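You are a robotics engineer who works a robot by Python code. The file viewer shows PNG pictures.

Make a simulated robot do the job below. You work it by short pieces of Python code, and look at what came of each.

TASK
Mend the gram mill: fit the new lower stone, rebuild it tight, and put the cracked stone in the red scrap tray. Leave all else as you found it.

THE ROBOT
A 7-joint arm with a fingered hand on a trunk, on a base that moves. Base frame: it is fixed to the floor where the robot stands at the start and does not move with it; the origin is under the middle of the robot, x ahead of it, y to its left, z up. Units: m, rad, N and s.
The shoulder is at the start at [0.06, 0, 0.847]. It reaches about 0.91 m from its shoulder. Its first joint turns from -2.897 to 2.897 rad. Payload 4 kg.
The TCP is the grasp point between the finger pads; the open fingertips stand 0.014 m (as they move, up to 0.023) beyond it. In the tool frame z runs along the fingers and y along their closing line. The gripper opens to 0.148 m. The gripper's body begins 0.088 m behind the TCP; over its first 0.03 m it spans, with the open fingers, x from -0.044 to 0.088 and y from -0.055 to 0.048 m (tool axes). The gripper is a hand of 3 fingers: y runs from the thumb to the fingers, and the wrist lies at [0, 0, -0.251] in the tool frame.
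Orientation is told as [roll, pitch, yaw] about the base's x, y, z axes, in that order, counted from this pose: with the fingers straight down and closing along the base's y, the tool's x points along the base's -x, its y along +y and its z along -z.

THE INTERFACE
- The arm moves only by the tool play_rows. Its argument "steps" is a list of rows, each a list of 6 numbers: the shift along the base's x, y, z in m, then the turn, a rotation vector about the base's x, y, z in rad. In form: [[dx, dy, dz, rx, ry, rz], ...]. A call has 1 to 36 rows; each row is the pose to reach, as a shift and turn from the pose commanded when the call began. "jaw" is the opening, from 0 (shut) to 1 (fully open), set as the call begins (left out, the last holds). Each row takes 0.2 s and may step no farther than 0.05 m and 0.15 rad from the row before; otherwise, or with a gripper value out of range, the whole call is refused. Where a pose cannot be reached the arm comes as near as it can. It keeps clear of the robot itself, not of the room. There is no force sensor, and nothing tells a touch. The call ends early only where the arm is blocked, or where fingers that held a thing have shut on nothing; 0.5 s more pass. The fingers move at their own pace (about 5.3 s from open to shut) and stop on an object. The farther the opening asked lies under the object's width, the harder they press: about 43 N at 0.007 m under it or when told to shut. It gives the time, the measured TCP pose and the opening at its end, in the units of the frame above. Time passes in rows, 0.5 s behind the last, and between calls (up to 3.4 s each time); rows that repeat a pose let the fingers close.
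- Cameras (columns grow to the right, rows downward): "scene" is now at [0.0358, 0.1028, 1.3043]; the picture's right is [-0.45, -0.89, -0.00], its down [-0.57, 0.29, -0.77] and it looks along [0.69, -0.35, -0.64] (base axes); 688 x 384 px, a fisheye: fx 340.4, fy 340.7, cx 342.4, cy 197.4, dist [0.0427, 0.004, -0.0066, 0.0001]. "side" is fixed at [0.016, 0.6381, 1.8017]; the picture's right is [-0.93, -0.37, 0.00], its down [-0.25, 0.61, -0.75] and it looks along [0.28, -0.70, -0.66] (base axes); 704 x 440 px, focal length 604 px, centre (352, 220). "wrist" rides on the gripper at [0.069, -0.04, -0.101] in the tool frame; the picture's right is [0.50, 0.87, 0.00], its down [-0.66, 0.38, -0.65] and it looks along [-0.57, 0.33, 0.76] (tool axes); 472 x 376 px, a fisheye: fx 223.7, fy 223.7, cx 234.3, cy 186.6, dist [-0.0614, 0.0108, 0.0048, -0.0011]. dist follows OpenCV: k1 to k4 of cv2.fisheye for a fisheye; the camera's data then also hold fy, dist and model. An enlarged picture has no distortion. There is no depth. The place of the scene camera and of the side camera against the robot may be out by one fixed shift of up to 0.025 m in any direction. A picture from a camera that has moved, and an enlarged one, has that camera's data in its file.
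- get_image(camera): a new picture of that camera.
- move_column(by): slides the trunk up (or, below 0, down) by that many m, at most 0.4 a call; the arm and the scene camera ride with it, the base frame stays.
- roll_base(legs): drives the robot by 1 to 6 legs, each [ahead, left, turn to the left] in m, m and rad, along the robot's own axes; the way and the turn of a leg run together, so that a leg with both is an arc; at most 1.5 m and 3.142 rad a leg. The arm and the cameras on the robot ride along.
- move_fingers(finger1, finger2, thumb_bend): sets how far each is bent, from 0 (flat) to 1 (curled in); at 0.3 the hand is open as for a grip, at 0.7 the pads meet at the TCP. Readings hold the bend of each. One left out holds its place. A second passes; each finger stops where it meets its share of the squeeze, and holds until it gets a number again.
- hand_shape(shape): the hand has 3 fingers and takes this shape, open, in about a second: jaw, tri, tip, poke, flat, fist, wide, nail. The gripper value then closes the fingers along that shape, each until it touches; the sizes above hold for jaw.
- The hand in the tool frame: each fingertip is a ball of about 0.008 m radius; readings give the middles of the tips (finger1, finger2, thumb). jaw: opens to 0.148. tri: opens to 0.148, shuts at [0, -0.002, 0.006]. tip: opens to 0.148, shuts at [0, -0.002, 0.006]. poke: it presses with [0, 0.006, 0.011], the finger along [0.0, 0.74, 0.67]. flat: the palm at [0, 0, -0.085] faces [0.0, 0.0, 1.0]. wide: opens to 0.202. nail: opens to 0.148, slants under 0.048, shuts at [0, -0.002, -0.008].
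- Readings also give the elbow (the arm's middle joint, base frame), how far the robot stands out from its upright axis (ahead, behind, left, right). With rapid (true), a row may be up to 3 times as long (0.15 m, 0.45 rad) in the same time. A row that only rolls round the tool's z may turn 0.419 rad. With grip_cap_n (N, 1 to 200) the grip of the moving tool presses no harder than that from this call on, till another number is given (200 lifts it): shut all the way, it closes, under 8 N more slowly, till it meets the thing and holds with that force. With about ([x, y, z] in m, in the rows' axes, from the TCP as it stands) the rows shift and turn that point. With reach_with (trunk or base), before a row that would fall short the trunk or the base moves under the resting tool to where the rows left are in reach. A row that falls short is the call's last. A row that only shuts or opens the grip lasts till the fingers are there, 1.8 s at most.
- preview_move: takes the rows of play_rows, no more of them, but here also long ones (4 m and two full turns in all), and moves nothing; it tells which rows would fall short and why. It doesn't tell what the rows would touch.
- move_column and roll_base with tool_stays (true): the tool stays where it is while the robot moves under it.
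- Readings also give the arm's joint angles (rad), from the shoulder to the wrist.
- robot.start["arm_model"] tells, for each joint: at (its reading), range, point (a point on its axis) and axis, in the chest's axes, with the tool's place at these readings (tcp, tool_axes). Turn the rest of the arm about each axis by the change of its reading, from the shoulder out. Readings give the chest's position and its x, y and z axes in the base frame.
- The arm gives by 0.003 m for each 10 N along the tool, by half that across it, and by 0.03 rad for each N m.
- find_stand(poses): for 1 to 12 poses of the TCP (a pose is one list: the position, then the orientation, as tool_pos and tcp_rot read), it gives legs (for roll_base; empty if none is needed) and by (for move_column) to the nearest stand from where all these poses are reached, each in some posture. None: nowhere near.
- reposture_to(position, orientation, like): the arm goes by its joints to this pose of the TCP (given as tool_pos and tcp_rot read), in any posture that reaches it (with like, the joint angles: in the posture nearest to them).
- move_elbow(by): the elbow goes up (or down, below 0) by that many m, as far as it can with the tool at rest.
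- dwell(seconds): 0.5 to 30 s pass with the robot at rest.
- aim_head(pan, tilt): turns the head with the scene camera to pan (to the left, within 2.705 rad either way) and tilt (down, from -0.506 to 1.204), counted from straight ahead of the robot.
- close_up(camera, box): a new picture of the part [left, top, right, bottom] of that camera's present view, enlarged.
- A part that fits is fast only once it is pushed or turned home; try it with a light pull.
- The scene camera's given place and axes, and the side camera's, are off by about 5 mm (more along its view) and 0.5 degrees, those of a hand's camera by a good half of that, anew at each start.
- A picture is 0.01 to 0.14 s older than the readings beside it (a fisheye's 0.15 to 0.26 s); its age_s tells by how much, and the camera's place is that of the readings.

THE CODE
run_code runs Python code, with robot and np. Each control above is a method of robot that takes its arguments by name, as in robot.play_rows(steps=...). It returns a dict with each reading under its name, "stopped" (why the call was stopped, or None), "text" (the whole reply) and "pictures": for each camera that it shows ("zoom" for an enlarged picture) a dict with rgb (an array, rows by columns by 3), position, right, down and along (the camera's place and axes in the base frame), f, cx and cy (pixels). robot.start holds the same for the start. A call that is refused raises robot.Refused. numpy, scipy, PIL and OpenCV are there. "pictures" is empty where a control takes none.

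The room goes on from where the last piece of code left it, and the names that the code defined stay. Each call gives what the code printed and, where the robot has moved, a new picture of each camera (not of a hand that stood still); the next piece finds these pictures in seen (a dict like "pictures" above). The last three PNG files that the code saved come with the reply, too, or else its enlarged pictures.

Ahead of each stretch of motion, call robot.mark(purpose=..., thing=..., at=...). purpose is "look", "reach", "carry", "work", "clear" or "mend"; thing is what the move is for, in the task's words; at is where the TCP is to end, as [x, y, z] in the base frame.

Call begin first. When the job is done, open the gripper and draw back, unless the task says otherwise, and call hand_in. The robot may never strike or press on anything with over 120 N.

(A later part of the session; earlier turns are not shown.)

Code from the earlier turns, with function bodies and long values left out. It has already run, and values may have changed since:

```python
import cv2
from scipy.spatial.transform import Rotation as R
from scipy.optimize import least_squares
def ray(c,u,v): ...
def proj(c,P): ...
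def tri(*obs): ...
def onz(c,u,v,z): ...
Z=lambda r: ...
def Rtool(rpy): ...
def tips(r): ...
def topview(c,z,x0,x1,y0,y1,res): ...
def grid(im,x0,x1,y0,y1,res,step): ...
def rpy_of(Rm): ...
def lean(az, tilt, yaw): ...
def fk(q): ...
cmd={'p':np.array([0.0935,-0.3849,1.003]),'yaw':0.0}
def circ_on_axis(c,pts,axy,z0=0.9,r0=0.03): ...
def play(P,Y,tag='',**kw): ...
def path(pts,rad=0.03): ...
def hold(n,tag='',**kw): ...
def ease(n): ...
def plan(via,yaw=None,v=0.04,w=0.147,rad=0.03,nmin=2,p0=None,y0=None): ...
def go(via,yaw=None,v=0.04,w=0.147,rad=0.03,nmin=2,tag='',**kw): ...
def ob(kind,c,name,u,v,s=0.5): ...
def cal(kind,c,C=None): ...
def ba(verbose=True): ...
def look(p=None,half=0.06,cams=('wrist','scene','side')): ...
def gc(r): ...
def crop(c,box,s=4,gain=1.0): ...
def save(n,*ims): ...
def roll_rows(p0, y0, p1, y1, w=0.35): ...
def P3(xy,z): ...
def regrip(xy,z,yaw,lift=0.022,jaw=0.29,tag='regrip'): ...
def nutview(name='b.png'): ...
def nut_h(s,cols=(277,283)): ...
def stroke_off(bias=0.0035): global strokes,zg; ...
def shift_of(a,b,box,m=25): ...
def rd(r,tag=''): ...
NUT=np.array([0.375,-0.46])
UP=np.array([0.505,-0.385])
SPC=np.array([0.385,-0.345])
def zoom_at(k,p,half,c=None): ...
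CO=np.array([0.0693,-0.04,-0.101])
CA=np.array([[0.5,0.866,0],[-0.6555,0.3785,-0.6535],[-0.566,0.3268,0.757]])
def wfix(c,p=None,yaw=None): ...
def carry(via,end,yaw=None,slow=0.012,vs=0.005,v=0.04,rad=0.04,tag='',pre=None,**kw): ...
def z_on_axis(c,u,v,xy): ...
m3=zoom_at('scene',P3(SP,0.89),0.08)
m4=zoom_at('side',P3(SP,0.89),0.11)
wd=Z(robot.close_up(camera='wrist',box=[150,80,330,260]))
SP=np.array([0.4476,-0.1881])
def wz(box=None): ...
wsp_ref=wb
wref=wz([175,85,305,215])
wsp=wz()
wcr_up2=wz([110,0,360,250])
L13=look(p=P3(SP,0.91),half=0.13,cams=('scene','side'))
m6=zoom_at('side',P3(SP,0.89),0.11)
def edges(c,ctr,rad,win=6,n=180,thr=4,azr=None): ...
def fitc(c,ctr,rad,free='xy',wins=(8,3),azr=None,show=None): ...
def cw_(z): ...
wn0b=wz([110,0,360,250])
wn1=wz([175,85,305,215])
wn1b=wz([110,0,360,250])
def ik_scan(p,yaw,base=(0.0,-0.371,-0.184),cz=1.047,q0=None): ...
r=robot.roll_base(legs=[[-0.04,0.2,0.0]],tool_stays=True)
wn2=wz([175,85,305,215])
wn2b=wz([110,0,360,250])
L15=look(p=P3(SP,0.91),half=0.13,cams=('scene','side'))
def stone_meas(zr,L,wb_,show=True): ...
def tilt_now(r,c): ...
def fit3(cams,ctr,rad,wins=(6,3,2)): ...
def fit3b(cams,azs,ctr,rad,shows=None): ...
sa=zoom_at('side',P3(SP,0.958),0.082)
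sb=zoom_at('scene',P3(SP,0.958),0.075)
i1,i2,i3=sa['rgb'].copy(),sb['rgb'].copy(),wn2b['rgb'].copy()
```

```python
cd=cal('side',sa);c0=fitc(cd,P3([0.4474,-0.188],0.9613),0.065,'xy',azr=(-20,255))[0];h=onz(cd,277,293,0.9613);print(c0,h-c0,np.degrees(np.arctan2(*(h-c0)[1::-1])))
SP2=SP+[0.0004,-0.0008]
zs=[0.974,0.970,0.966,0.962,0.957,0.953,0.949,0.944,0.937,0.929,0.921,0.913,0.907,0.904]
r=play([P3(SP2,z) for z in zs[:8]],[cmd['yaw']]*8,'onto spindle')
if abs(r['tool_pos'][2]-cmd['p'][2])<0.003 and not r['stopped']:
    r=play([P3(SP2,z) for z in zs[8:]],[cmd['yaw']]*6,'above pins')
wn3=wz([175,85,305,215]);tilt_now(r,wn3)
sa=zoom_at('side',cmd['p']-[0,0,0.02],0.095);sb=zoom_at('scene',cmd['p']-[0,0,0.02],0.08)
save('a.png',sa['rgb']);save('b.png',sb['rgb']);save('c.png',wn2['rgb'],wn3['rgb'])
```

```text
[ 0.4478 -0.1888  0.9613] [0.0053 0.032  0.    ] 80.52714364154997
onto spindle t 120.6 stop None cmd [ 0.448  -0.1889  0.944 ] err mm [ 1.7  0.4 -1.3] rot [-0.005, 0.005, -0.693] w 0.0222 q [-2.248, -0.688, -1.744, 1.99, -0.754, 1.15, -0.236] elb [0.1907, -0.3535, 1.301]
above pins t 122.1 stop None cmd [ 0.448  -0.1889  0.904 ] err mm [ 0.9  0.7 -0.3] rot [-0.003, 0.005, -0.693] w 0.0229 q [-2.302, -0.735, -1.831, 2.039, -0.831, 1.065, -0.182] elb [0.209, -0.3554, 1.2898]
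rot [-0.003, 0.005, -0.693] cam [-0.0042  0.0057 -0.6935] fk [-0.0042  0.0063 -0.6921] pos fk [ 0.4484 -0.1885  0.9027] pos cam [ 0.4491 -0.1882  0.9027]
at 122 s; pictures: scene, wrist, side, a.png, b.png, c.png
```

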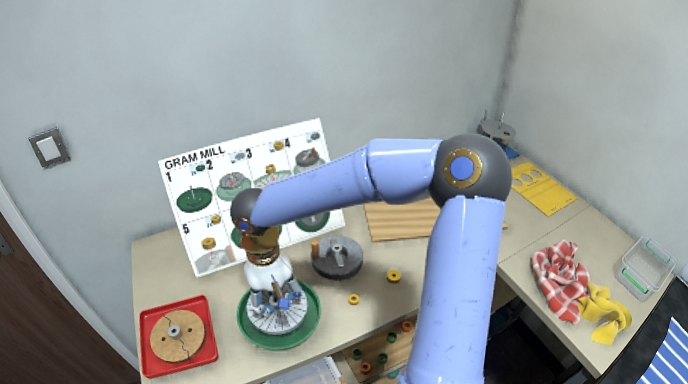

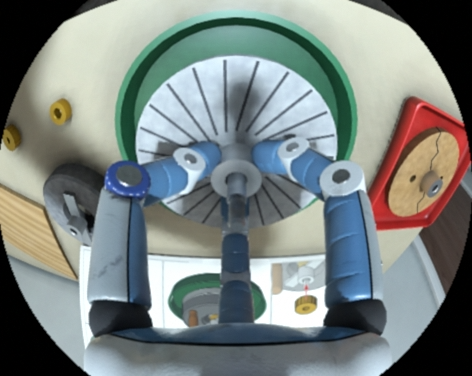

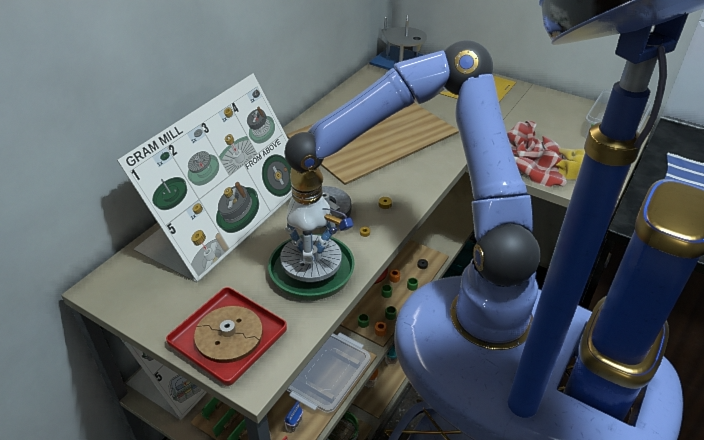

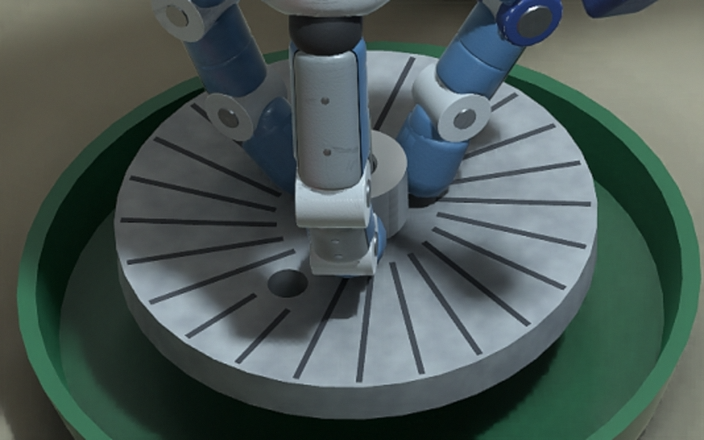

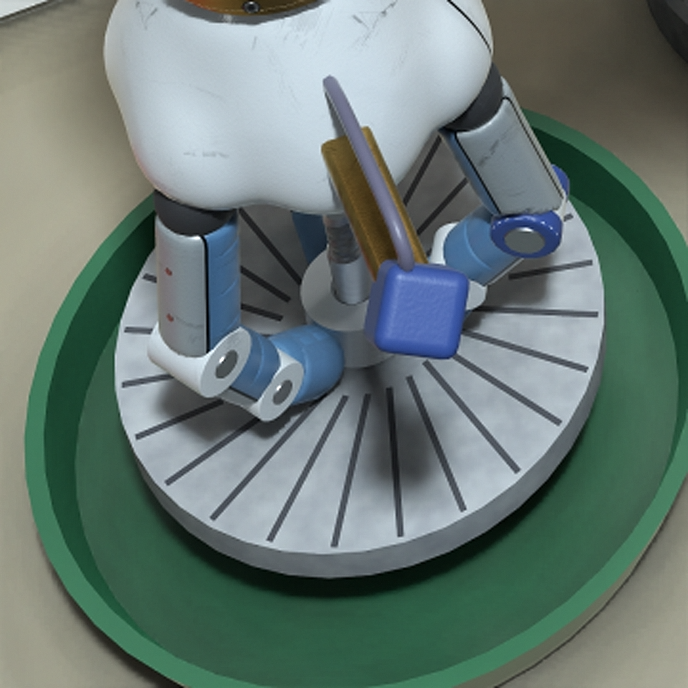

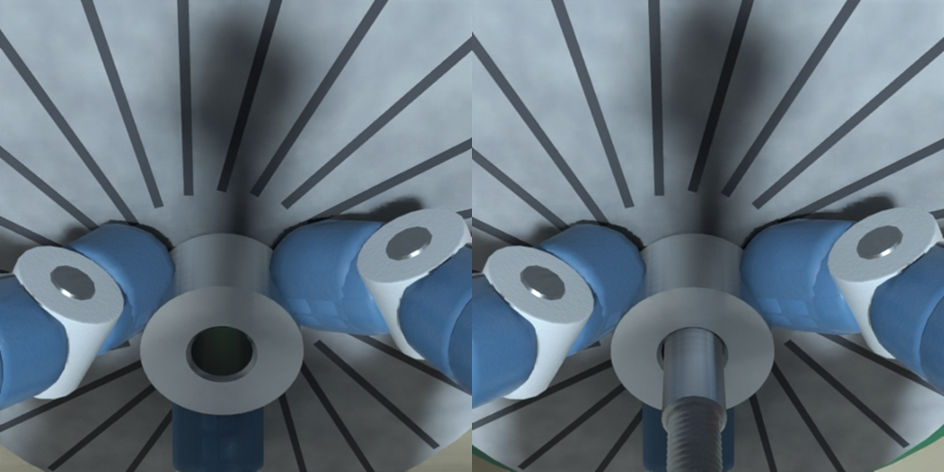

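```python
zs=[0.9015,0.899,0.8965,0.894,0.8915,0.8895,0.8885]
r=play([P3(SP2,z) for z in zs],[cmd['yaw']]*len(zs),'seat new')
wn4=wz([175,85,305,215]);tilt_now(r,wn4)
sa=zoom_at('side',P3(SP,0.89),0.11);sb=zoom_at('scene',P3(SP,0.88),0.08)
print(fit3b([cal('side',sa),cal('scene',sb)],[[(-20,255)],[(45,290)]],P3([0.4479,-0.1889],0.8757),0.065))
save('a.png',m4['rgb'],sa['rgb']);save('c.png',wn3['rgb'],wn4['rgb'])
sp_s=zoom_at('scene',P3([0.40,-0.39],0.85),0.11);save('b.png',sp_s['rgb'])
```

```text
seat new t 124.0 stop None cmd [ 0.448  -0.1889  0.8885] err mm [0.4 0.2 1.1] rot [-0.009, 0.005, -0.692] w 0.0231 q [-2.327, -0.752, -1.864, 2.047, -0.859, 1.042, -0.162] elb [0.2153, -0.358, 1.2849]
rot [-0.009, 0.005, -0.692] cam [-0.0065  0.0032 -0.6922] fk [-0.0058  0.005  -0.6924] pos fk [ 0.4489 -0.1881  0.8905] pos cam [ 0.4501 -0.189   0.89  ]
(array([ 0.4485, -0.1895,  0.8752, -0.0044, -0.0027]), 309, 339)
at 124 s; pictures: scene, wrist, side, a.png, c.png, b.png
```

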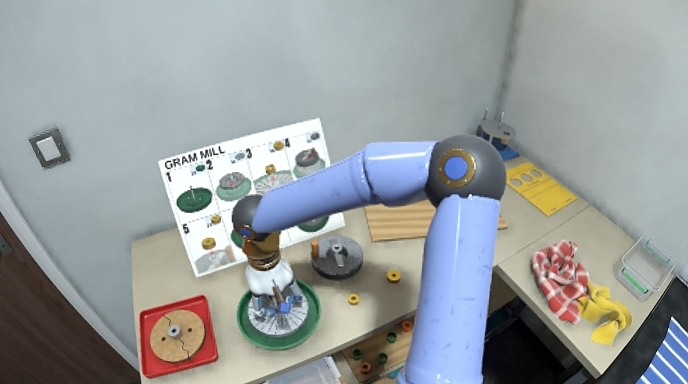

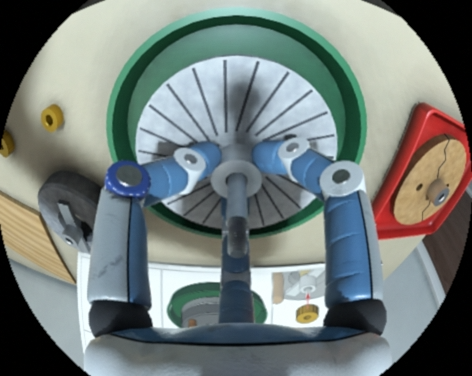

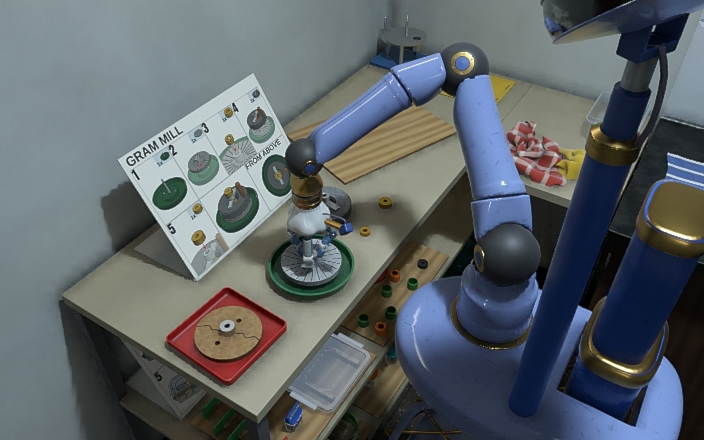

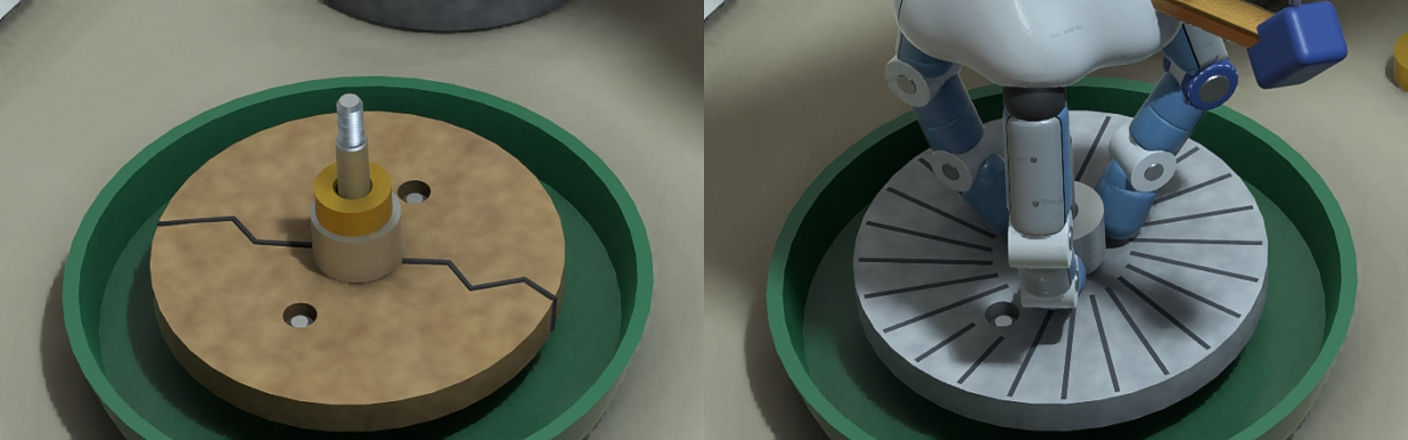

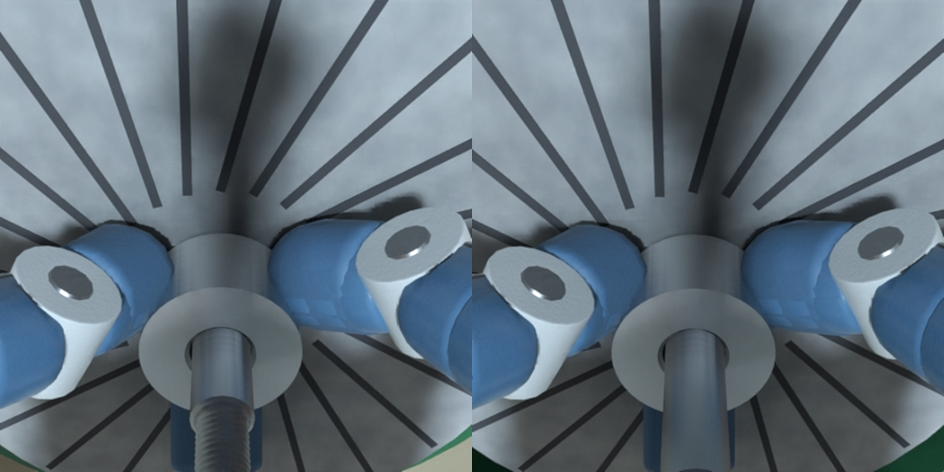

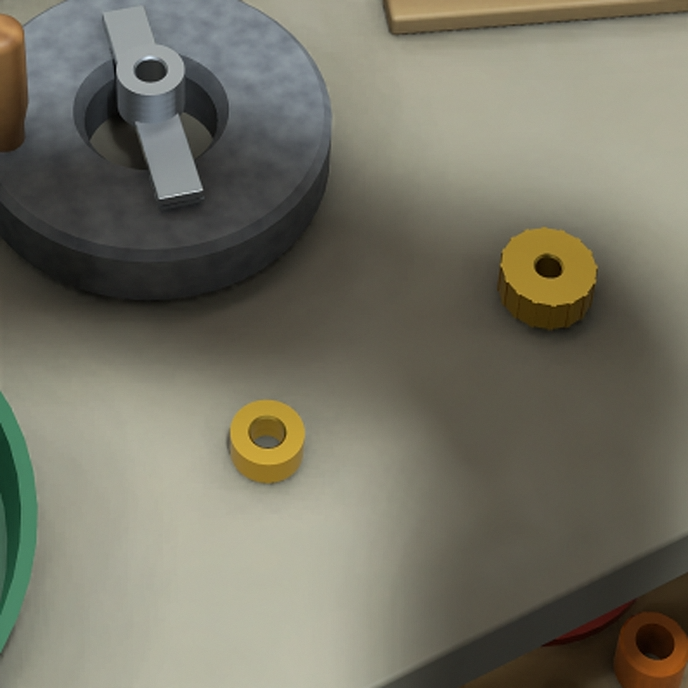

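```python
def play(P,Y,tag='',tilt=None,**kw):
    rows=[];n=len(P)
    for i,(p,y) in enumerate(zip(P,Y)):
        rv=np.array([0,0,y-cmd['yaw']])
        if tilt is not None: rv=(R.from_rotvec(rv)*R.from_rotvec(np.r_[tilt,0]*min(1,(i+1)/(0.7*n)))).as_rotvec()
        rows.append([float(x) for x in (*(np.array(p)-cmd['p']),*rv)])
    r=robot.play_rows(steps=rows,**kw)
    cmd['p']=np.array(P[-1],float);cmd['yaw']=float(Y[-1]);rd(r,tag)
    if r['stopped']: print(r['text'])
    return r
sp_d=zoom_at('side',P3([0.42,-0.39],0.86),0.15)
for nm,xy,z,rad in (('spacer',SPC,0.852,0.012),('nut',NUT,0.854,0.016),('upper hub',UP,0.887,0.012)):
    print(nm,fitc(cal('scene',sp_s),P3(xy,z),rad,'xy'),fitc(cal('side',sp_d),P3(xy,z),rad,'xy'))
print('spacer wrist',fitc(cw_(wsp),P3(SPC,0.8525),0.012,'xyz'),'held',fitc(cw_(wsp_ref),P3(SP,0.962),0.012,'xyz'),'upper wrist',fitc(cw_(wd),P3(UP+[0.001,-0.002],0.887),0.012,'xyz'))
cmd['p']=cmd['p']+[0.0006,0.0003,-0.0011];cmd['yaw']+=0.006
robot.mark(purpose='clear',thing='new lower stone',at=list(P3(SP,0.97)))
r=play([cmd['p']+[0,0,0.004]]*4,[cmd['yaw']]*4,'release new',jaw=0.26)
robot.mark(purpose='reach',thing='brass spacer',at=list(P3(SPC,0.8535)))
r=go([P3(cmd['p'],0.978),P3(SPC,0.96),P3(SPC,0.875)],yaw=-0.7,rad=[0.03,0.06],jaw=0.24,tilt=[0.0045,-0.0042],tag='over spacer')
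wa=wz([175,85,305,215]);tilt_now(r,wa);im=wa['rgb'].copy()
print(fitc(cw_(wa),P3(SPC+[0.001,0],0.8525),0.012,'xyz',show=im));save('a.png',im)
m8=zoom_at('scene',P3(SP,0.89),0.08);m9=zoom_at('side',P3(SP,0.89),0.11);save('b.png',m8['rgb']);save('c.png',m9['rgb'])
```

```text
spacer (array([ 0.3835, -0.3462,  0.852 ]), 0.012, 180) (array([ 0.3842, -0.3448,  0.852 ]), 0.012, 167)
nut (array([ 0.3756, -0.4627,  0.854 ]), 0.016, 133) (array([ 0.3762, -0.4615,  0.854 ]), 0.016, 123)
upper hub (array([ 0.5054, -0.3893,  0.887 ]), 0.012, 84) (array([ 0.5058, -0.3888,  0.887 ]), 0.012, 120)
spacer wrist (array([ 0.386 , -0.3452,  0.8493]), 0.012, 176) held (array([ 0.449 , -0.1877,  0.963 ]), 0.012, 165) upper wrist (array([ 0.5069, -0.387 ,  0.886 ]), 0.012, 171)
release new t 125.2 stop None cmd [ 0.4486 -0.1886  0.8914] err mm [ 0.1  1.2 -0.1] rot [-0.006, 0.005, -0.692] w 0.0398 q [-2.321, -0.75, -1.861, 2.047, -0.857, 1.042, -0.164] elb [0.2133, -0.3574, 1.287]
over spacer t 127.7 stop None cmd [ 0.385 -0.345  0.875] err mm [-1.2 -0.1 -0.3] rot [0.002, 0.007, -0.701] w 0.0364 q [-1.813, -0.803, -1.803, 2.15, -0.951, 1.028, -0.504] elb [0.1023, -0.423, 1.2749]
rot [0.002, 0.007, -0.701] cam [ 0.0017  0.0059 -0.6988] fk [ 0.0011  0.0075 -0.7036] pos fk [ 0.3838 -0.3458  0.8742] pos cam [ 0.3845 -0.3442  0.8743]
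(array([ 0.386 , -0.3451,  0.8502]), 0.012, 180)
at 128 s; pictures: scene, wrist, side, a.png, b.png, c.png
```

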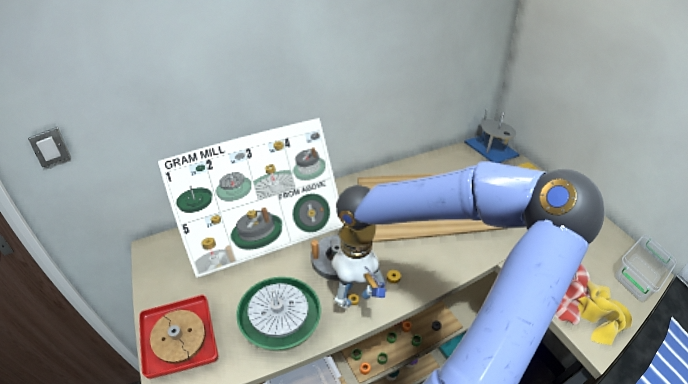

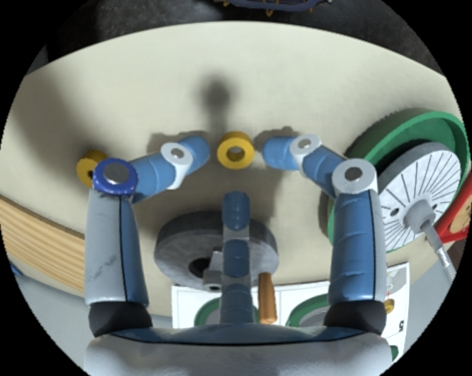

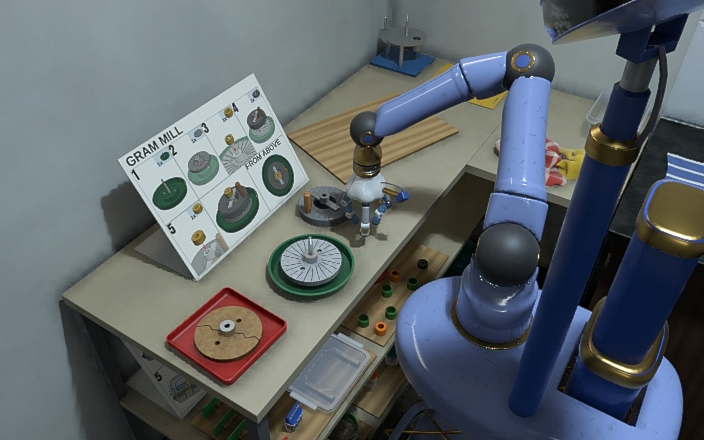

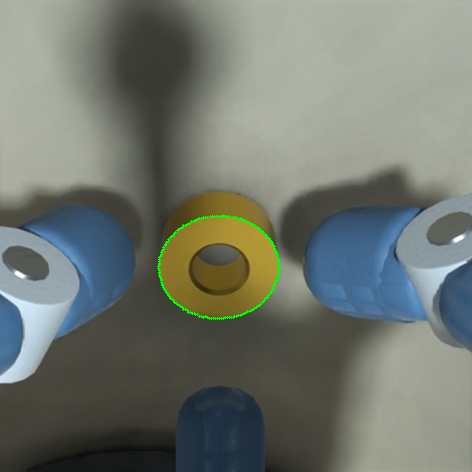

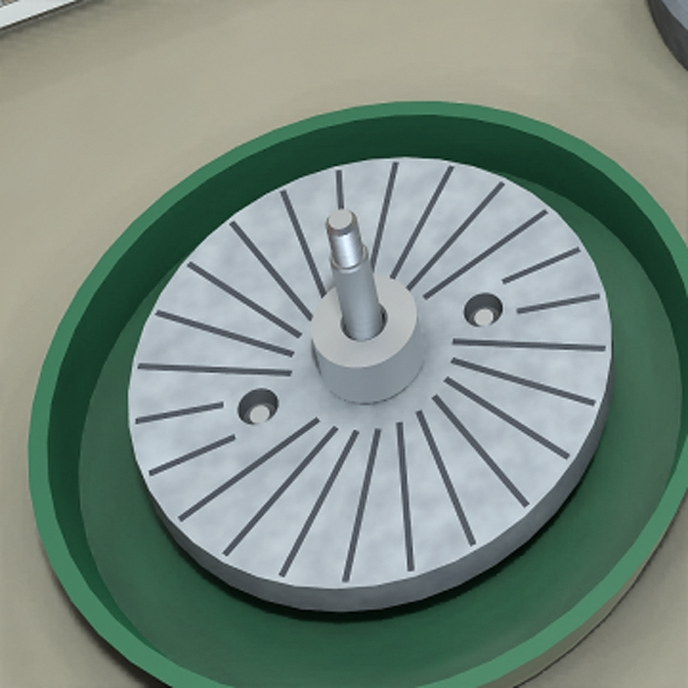

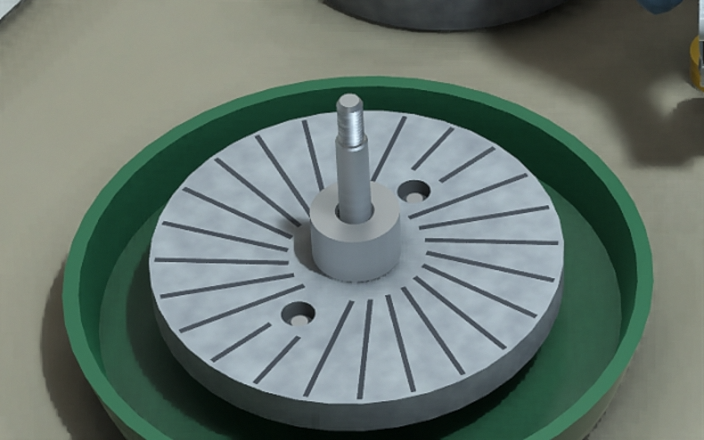

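```python
SPCg=np.array([0.3842,-0.3453])
r=go([P3(SPCg,0.8537)],v=0.009,tag='at spacer')
r=hold(1,jaw=0.08,grip_cap_n=9,tag='grip spacer');print(gc(r),r['fingertips'])
wa=wz()
robot.mark(purpose='carry',thing='brass spacer',at=list(P3(SP,0.906)))
if 0.017<r['gripper_width']<0.029:
    r=go([P3(SPCg,0.972),P3(SP,0.972),P3(SP,0.962)],v=0.035,rad=[0.07,0.02],tag='spacer over spindle')
wb=wz();wb2=wz([175,85,305,215]);tilt_now(r,wb)
for z,z2 in ((wsp_ref,wref),(wb,wb2)):
    print('held',fitc(cw_(z),P3(SP+[0.0014,0.0004],0.962),0.012,'xyz'),'hub',fitc(cw_(z2),P3(SP+[0.001,0.0004],0.8935),0.014,'xyr'))
L16=look(p=P3(SP,0.94),half=0.06,cams=('scene','side'))
save('a.png',wsp_ref['rgb'],wa['rgb'],wb['rgb']);save('b.png',L16['scene']['rgb'])
```

```text
at spacer t 128.6 stop None cmd [ 0.3842 -0.3453  0.8537] err mm [ 0.6 -0.3 -0.5] rot [0.002, 0.006, -0.7] w 0.0366 q [-1.848, -0.827, -1.859, 2.162, -1.002, 0.99, -0.475] elb [0.1158, -0.4282, 1.2679]
grip spacer t 129.7 stop None cmd [ 0.3842 -0.3453  0.8537] err mm [-0.7 -0.8  0. ] rot [0.002, 0.006, -0.7] w 0.0238 q [-1.848, -0.827, -1.861, 2.162, -1.004, 0.988, -0.473] elb [0.1158, -0.4282, 1.2679]
(array([ 0.0002, -0.0004]), np.float64(0.016942450496950985)) [[0.0145, 0.0079, 0.005], [-0.0147, 0.0089, 0.0052], [0.0004, -0.0171, 0.0057]]
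spacer over spindle t 132.2 stop None cmd [ 0.4476 -0.1881  0.962 ] err mm [-0.6  0.5  1.5] rot [-0.001, 0.005, -0.701] w 0.023 q [-2.218, -0.648, -1.71, 1.969, -0.7, 1.176, -0.265] elb [0.1818, -0.3454, 1.3139]
rot [-0.001, 0.005, -0.701] cam [ 0.0015  0.007  -0.7   ] fk [-0.0007  0.0049 -0.7005] pos fk [ 0.4474 -0.1888  0.9623] pos cam [ 0.4467 -0.1881  0.9631]
held (array([ 0.449 , -0.1877,  0.963 ]), 0.012, 165) hub (array([ 0.4491, -0.1877,  0.8935]), np.float64(0.01405), 165)
held (array([ 0.4512, -0.1881,  0.9597]), 0.012, 33) hub (array([ 0.4499, -0.1883,  0.8935]), np.float64(0.014), 163)
at 132 s; pictures: scene, wrist, side, a.png, b.png
```

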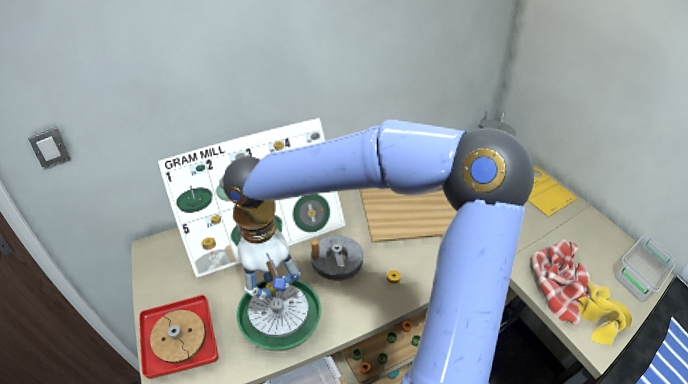

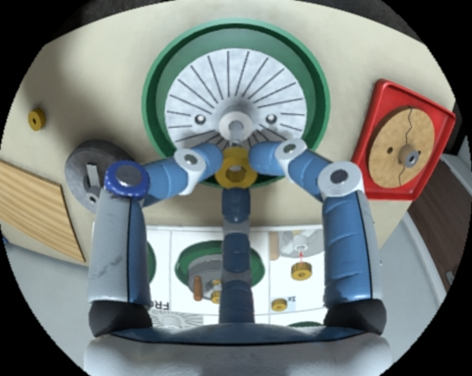

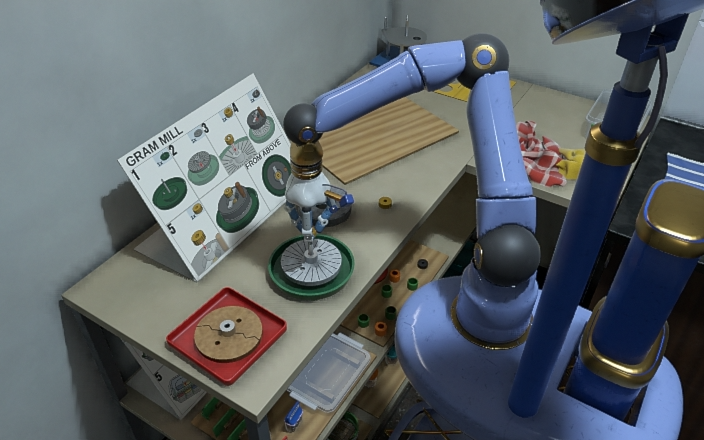

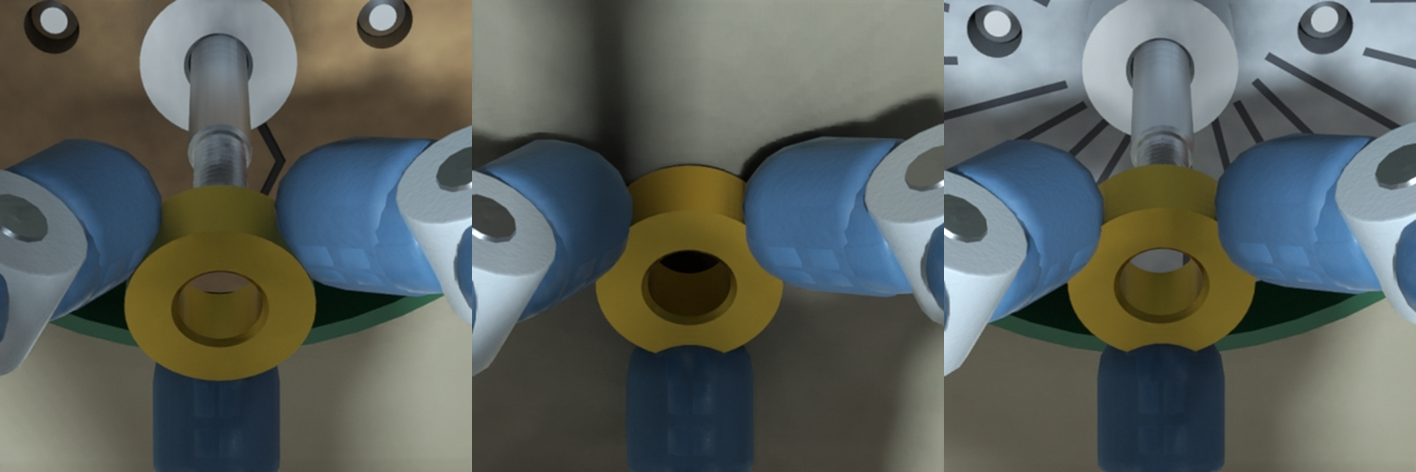

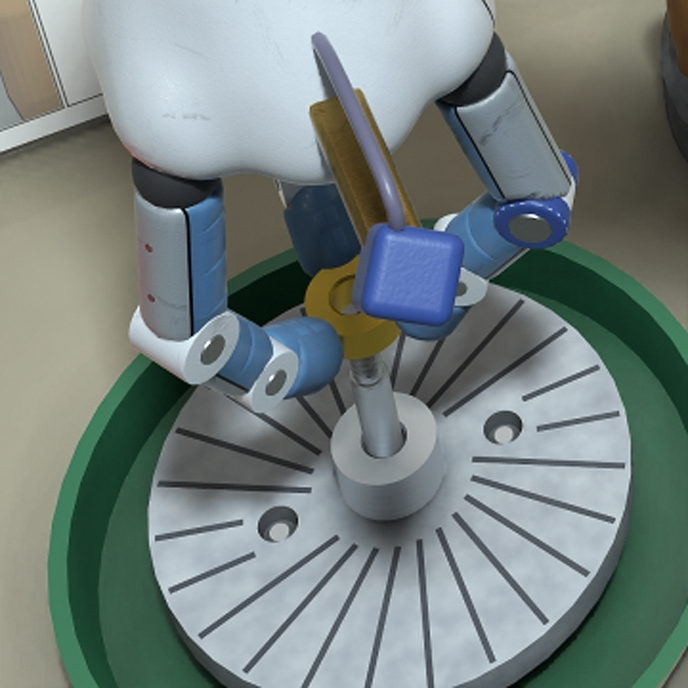

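```python
print('held',fitc(cw_(wb),P3(SP+[0.0014,0.0004],0.9585),0.012,'xyz'))
SP2=np.array([0.4479,-0.1885])
zs=[0.959,0.956,0.953,0.949,0.944,0.940,0.936,0.932]
r=play([P3(SP2,z) for z in zs],[cmd['yaw']]*len(zs),'spacer on')
wa=wz();h=fitc(cw_(wa),cmd['p']+[0.0014,0.0004,-0.0035],0.012,'xyz');print(h[0]-cmd['p'],h[2])
if abs(r['tool_pos'][2]-cmd['p'][2])<0.003 and h[2]>80:
    zs=[0.926,0.919,0.914,0.911,0.909,0.9082]
    r=play([P3(SP2,z) for z in zs],[cmd['yaw']]*len(zs),'spacer seat')
wc=wz();save('a.png',wb['rgb'],wa['rgb'],wc['rgb'])
u_s=zoom_at('scene',P3(UP,0.88),0.08);u_d=zoom_at('side',P3(UP,0.88),0.11);save('b.png',u_s['rgb']);save('c.png',u_d['rgb'])
```

```text
held (array([ 0.4488, -0.188 ,  0.9585]), 0.012, 117)
spacer on t 134.1 stop None cmd [ 0.4479 -0.1885  0.932 ] err mm [0.1 0.8 0.9] rot [0.001, 0.006, -0.7] w 0.0236 q [-2.257, -0.681, -1.775, 2.011, -0.754, 1.108, -0.23] elb [0.1929, -0.3496, 1.3053]
[ 0.0003 -0.0001 -0.0025] 108
spacer seat t 135.7 stop None cmd [ 0.4479 -0.1885  0.9082] err mm [0.2 0.8 1.7] rot [0.002, 0.004, -0.703] w 0.0234 q [-2.295, -0.71, -1.833, 2.037, -0.803, 1.058, -0.195] elb [0.2024, -0.3534, 1.298]
at 136 s; pictures: scene, wrist, side, a.png, b.png, c.png
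```

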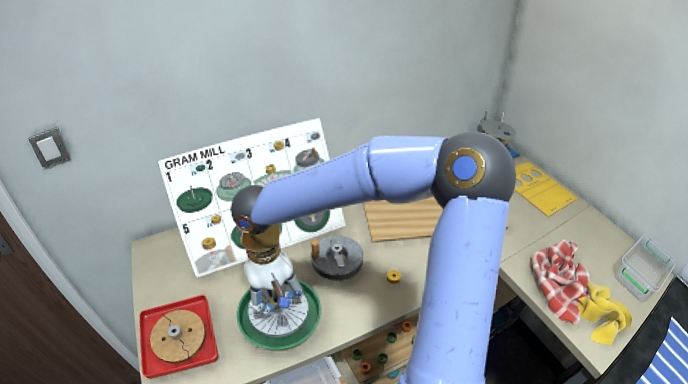

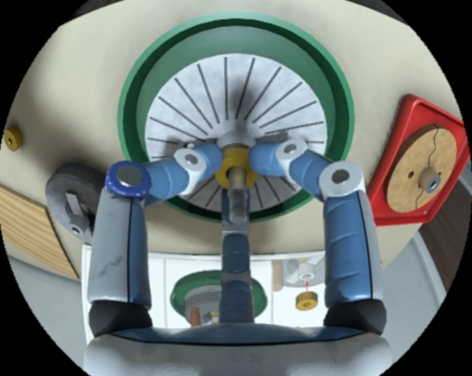

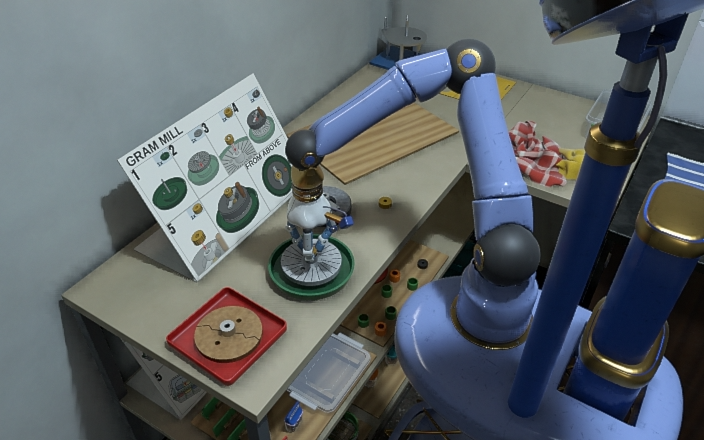

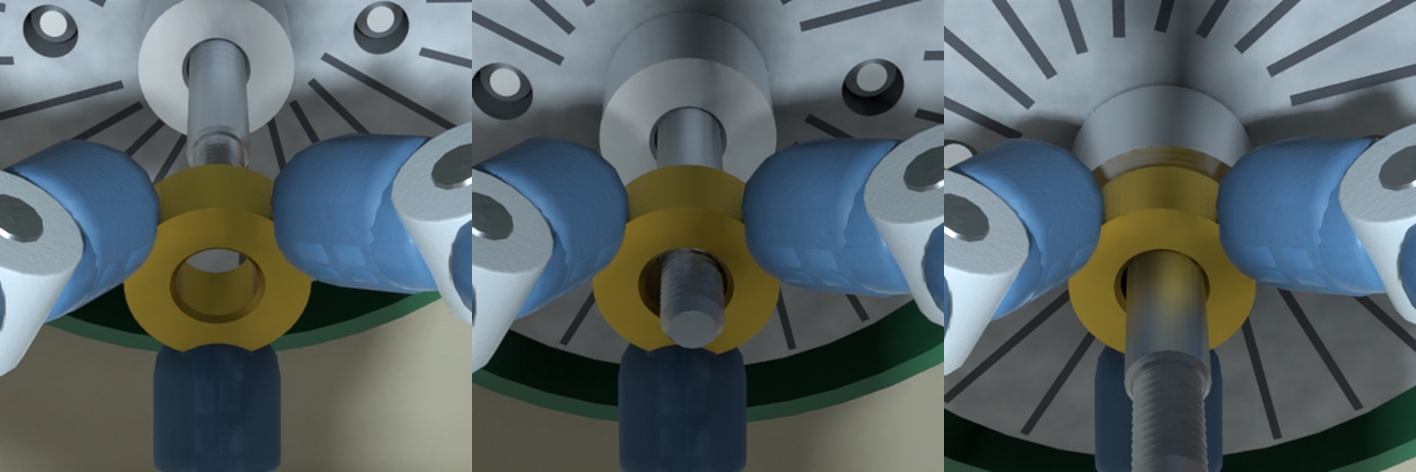

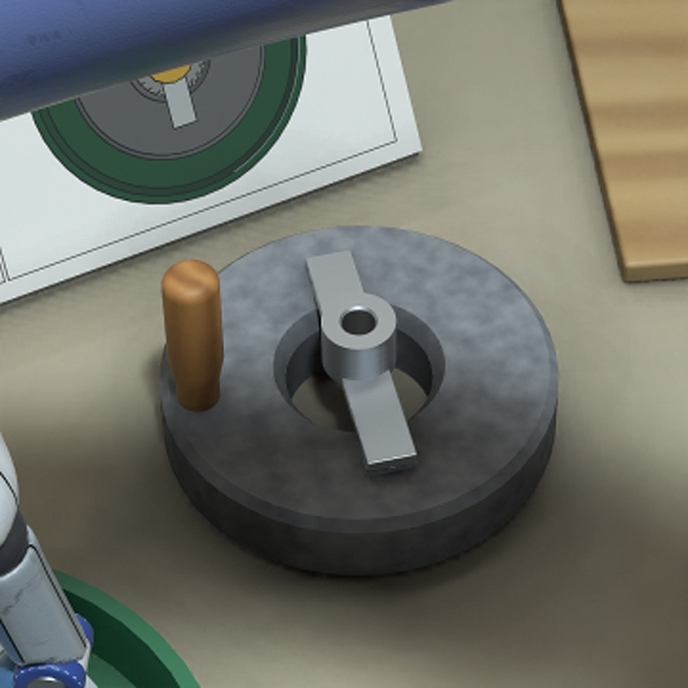

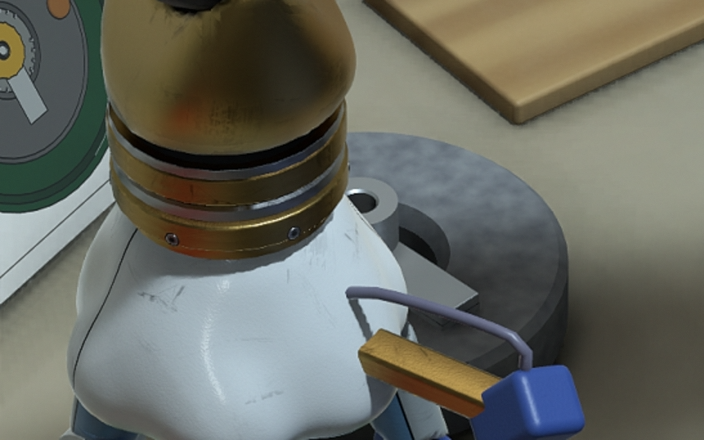

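```python
cs=cal('scene',u_s);e1_=(onz(cs,308,258,0.871)+onz(cs,351,250,0.871))/2;e2_=(onz(cs,366,464,0.871)+onz(cs,416,455,0.871))/2
hz=np.arctan2(*(e1_-e2_)[1::-1])+np.pi/2;print(np.degrees(hz),fitc(cs,P3([0.5055,-0.3885],0.886),0.012,'xy'))
UPg=np.array([0.5058,-0.388])
robot.mark(purpose='clear',thing='brass spacer',at=list(P3(SP,0.97)))
r=hold(1,jaw=0.26,tag='release spacer')
robot.mark(purpose='reach',thing='upper stone',at=list(P3(UPg,0.884)))
r=go([P3(SP2,0.98),P3(UPg,0.975),P3(UPg,0.897)],yaw=hz-np.pi/2,rad=[0.03,0.035],v=0.035,tilt=[-0.0005,-0.004],tag='over upper')
wa=wz([175,85,305,215]);tilt_now(r,wa);im=wa['rgb'].copy()
print(fitc(cw_(wa),P3(UPg+[0.001,0.001],0.886),0.012,'xyz',show=im),fitc(cw_(wa),P3(UPg+[0.001,0.001],0.886),0.012,'xyr'));save('a.png',im)
m9=zoom_at('side',P3(SP,0.89),0.11);save('c.png',m4['rgb'],m9['rgb'])
```

```text
66.57379677176687 (array([ 0.506 , -0.3899,  0.886 ]), 0.012, 134)
release spacer t 137.1 stop None cmd [ 0.4479 -0.1885  0.9082] err mm [0.1 0.7 1.9] rot [0.002, 0.004, -0.703] w 0.0382 q [-2.295, -0.71, -1.831, 2.037, -0.803, 1.058, -0.195] elb [0.2024, -0.3534, 1.298]
over upper t 139.9 stop None cmd [ 0.5058 -0.388   0.897 ] err mm [ 0.1  2.3 -0.6] rot [0.002, 0.002, -0.409] w 0.0387 q [-2.121, -0.995, -1.881, 1.627, -0.983, 1.279, -0.923] elb [0.1933, -0.4325, 1.2204]
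rot [0.002, 0.002, -0.409] cam [ 0.0012  0.0012 -0.4071] fk [ 0.0027  0.0004 -0.4063] pos fk [ 0.5061 -0.3871  0.897 ] pos cam [ 0.5061 -0.3871  0.8974]
(array([ 0.5067, -0.3883,  0.8839]), 0.012, 173) (array([ 0.5052, -0.3885,  0.886 ]), np.float64(0.01178), 173)
at 140 s; pictures: scene, wrist, side, a.png, c.png
```

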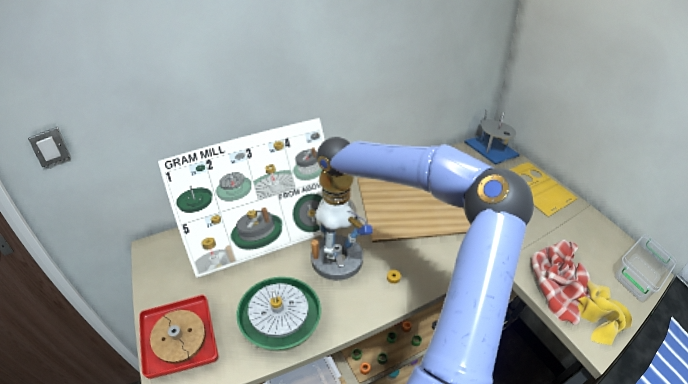

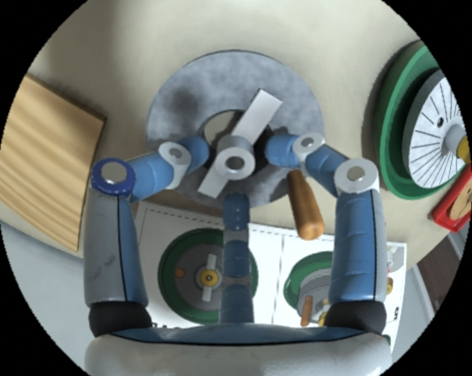

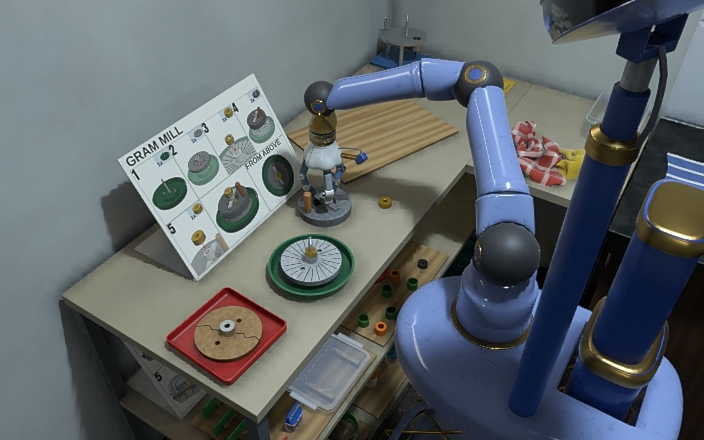

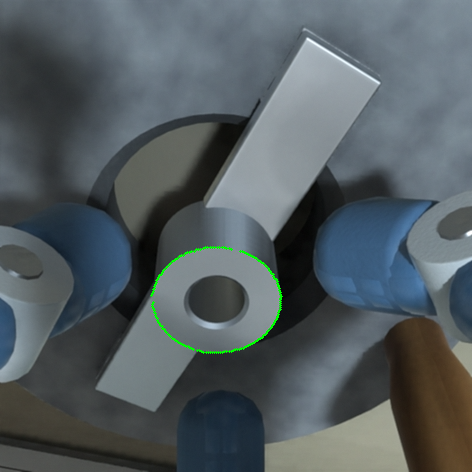

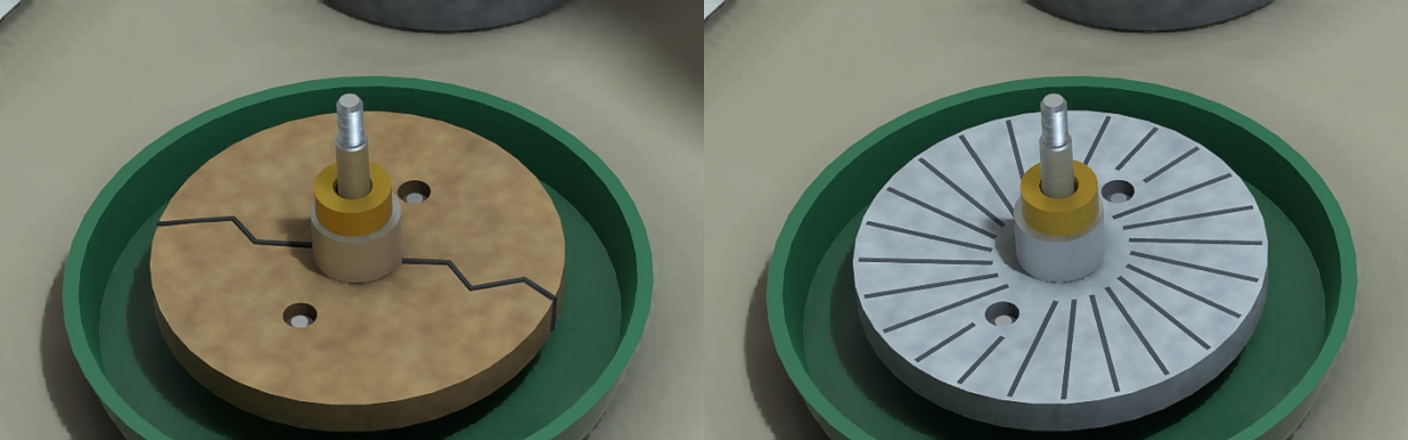

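```python
UPg=np.array([0.505,-0.3891])
r=go([P3(UPg,0.8832)],v=0.008,tag='at upper')
r=hold(1,jaw=0.08,grip_cap_n=26,tag='grip upper');print(gc(r),r['fingertips'])
wa=wz([150,80,330,260])
robot.mark(purpose='carry',thing='upper stone',at=list(P3(SP,0.922)))
if 0.016<r['gripper_width']<0.029:
    r=go([P3(UPg,0.915)],v=0.012,tag='lift upper')
wb=wz([150,80,330,260])
for z in (wd,wa,wb):
    p=z['cmd'][0];h=fitc(cw_(z),p+[0.001,0.0,0.002],0.012,'xyz');print(h[0]-p,h[2])
save('a.png',wd['rgb'],wa['rgb'],wb['rgb'])
```

```text
at upper t 140.7 stop None cmd [ 0.505  -0.3891  0.8832] err mm [0.7 0.8 0.2] rot [0.002, 0.0, -0.409] w 0.0387 q [-2.122, -1.012, -1.899, 1.639, -1.002, 1.257, -0.915] elb [0.1917, -0.4384, 1.2143]
grip upper t 142.7 stop None cmd [ 0.505  -0.3891  0.8832] err mm [-0.4  0.6 -0.8] rot [0.005, 0.002, -0.409] w 0.0275 q [-2.119, -1.014, -1.897, 1.637, -1.0, 1.255, -0.916] elb [0.1942, -0.4382, 1.2136]
(array([-0.0003, -0.0029]), np.float64(0.017097659771603733)) [[0.0109, 0.0096, 0.0031], [-0.0122, 0.01, 0.0044], [-0.0007, -0.0199, 0.0046]]
lift upper t 144.0 stop None cmd [ 0.505  -0.3891  0.915 ] err mm [-0.7  0.5  1. ] rot [0.004, 0.002, -0.409] w 0.0265 q [-2.108, -0.972, -1.854, 1.609, -0.956, 1.314, -0.939] elb [0.1838, -0.4297, 1.2284]
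[ 0.0019 -0.002   0.0027] 171
[ 0.0007 -0.0029  0.0033] 172
[-0.0002 -0.0028  0.0035] 108
at 144 s; pictures: scene, wrist, side, a.png
```

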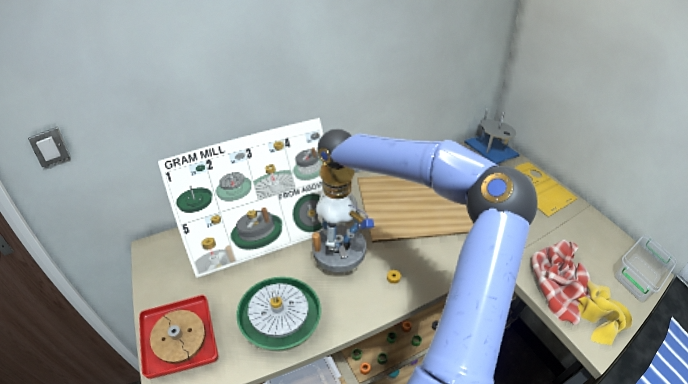

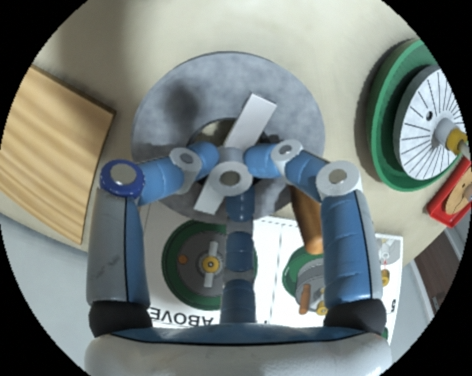

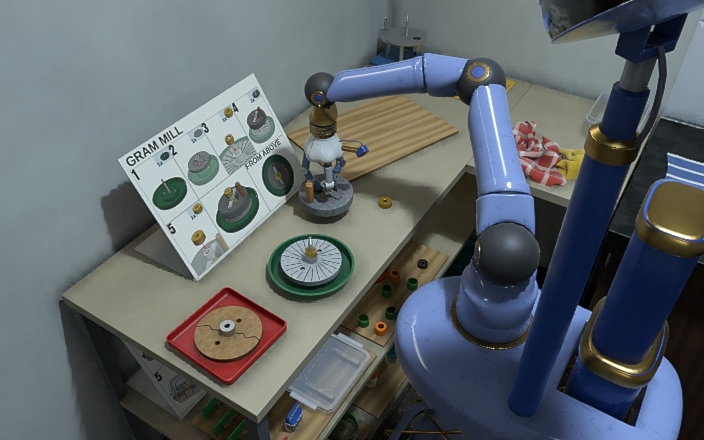

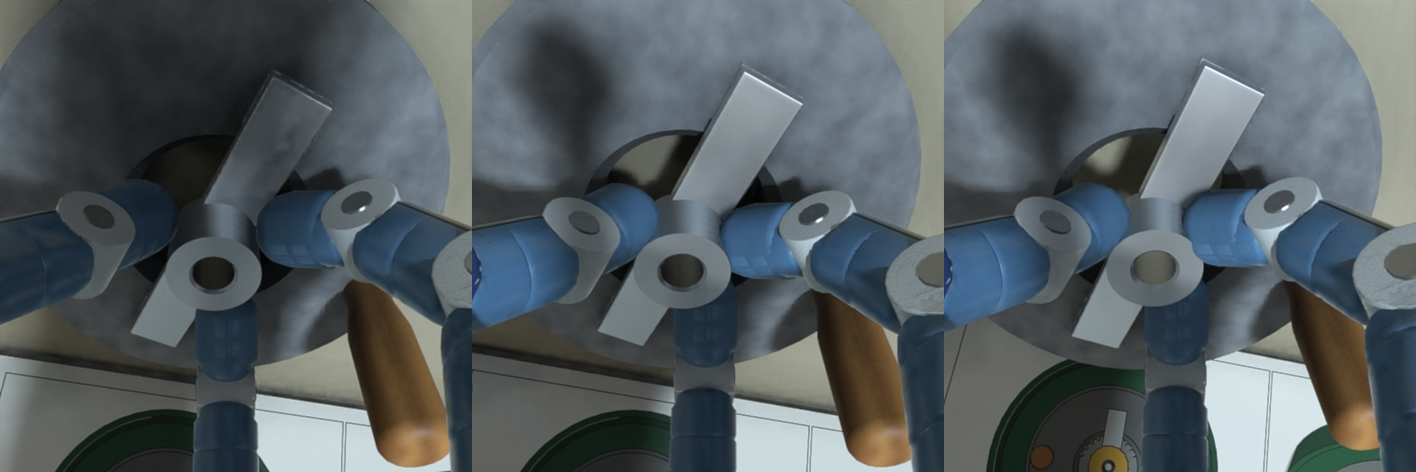

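```python
def bar_pose(c,uv,ctr,az):
    # model: bar top corners and hub top centre, in the stone's frame (x along the bar)
    M=np.array([[0.0445,0.0078,-0.0153],[0.0445,-0.0078,-0.0153],[-0.0445,-0.0078,-0.0153],[-0.0445,0.0078,-0.0153],[0,0,0]])
    def f(x):
        Rm=(R.from_rotvec([x[3],x[4],0])*R.from_rotvec([0,0,x[5]])).as_matrix();return (proj(c,x[:3]+M@Rm.T)-uv).ravel()
    s=least_squares(f,np.r_[ctr,0,0,az],x_scale=[.001]*3+[.02]*3);return s.x,np.abs(s.fun).max()
for z,uv in ((wa,[(270,69),(329,103),(169,346),(126,332),(209,271)]),(wb,[(261,66),(320,95),(173,348),(128,338),(210,268.5)])):
    p=z['cmd'][0];x,e=bar_pose(cw_(z),np.array(uv,float),p,np.radians(156));print(x[:3]-p,x[3:5],np.degrees(x[5]),e)
wf=wz([110,0,360,250]);sa=zoom_at('side',cmd['p']-[0,0,0.02],0.11);sb=zoom_at('scene',cmd['p']-[0,0,0.02],0.08)
i1,i2,i3=sa['rgb'].copy(),sb['rgb'].copy(),wf['rgb'].copy()
y=np.degrees(cmd['yaw'])+210
o=fit3b([cw_(wf)],[[(y-75,y+75)]],cmd['p']+[0,-0.003,-0.021],0.065,[i3]);print(o[0]-np.r_[cmd['p'],0,0],o[1:])
save('a.png',i1);save('b.png',i2);save('c.png',i3)
```

```text
[ 0.0005 -0.0031  0.0029] [-0.0078 -0.0222] 158.947839263867 1.0972039870143675
[ 0.0004 -0.0027  0.002 ] [-0.0605 -0.0449] 160.81885798349305 1.5536995140507202
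[-0.0011 -0.006  -0.0203 -0.2492 -0.0903] (68, 91)
at 144 s; pictures: a.png, b.png, c.png
```

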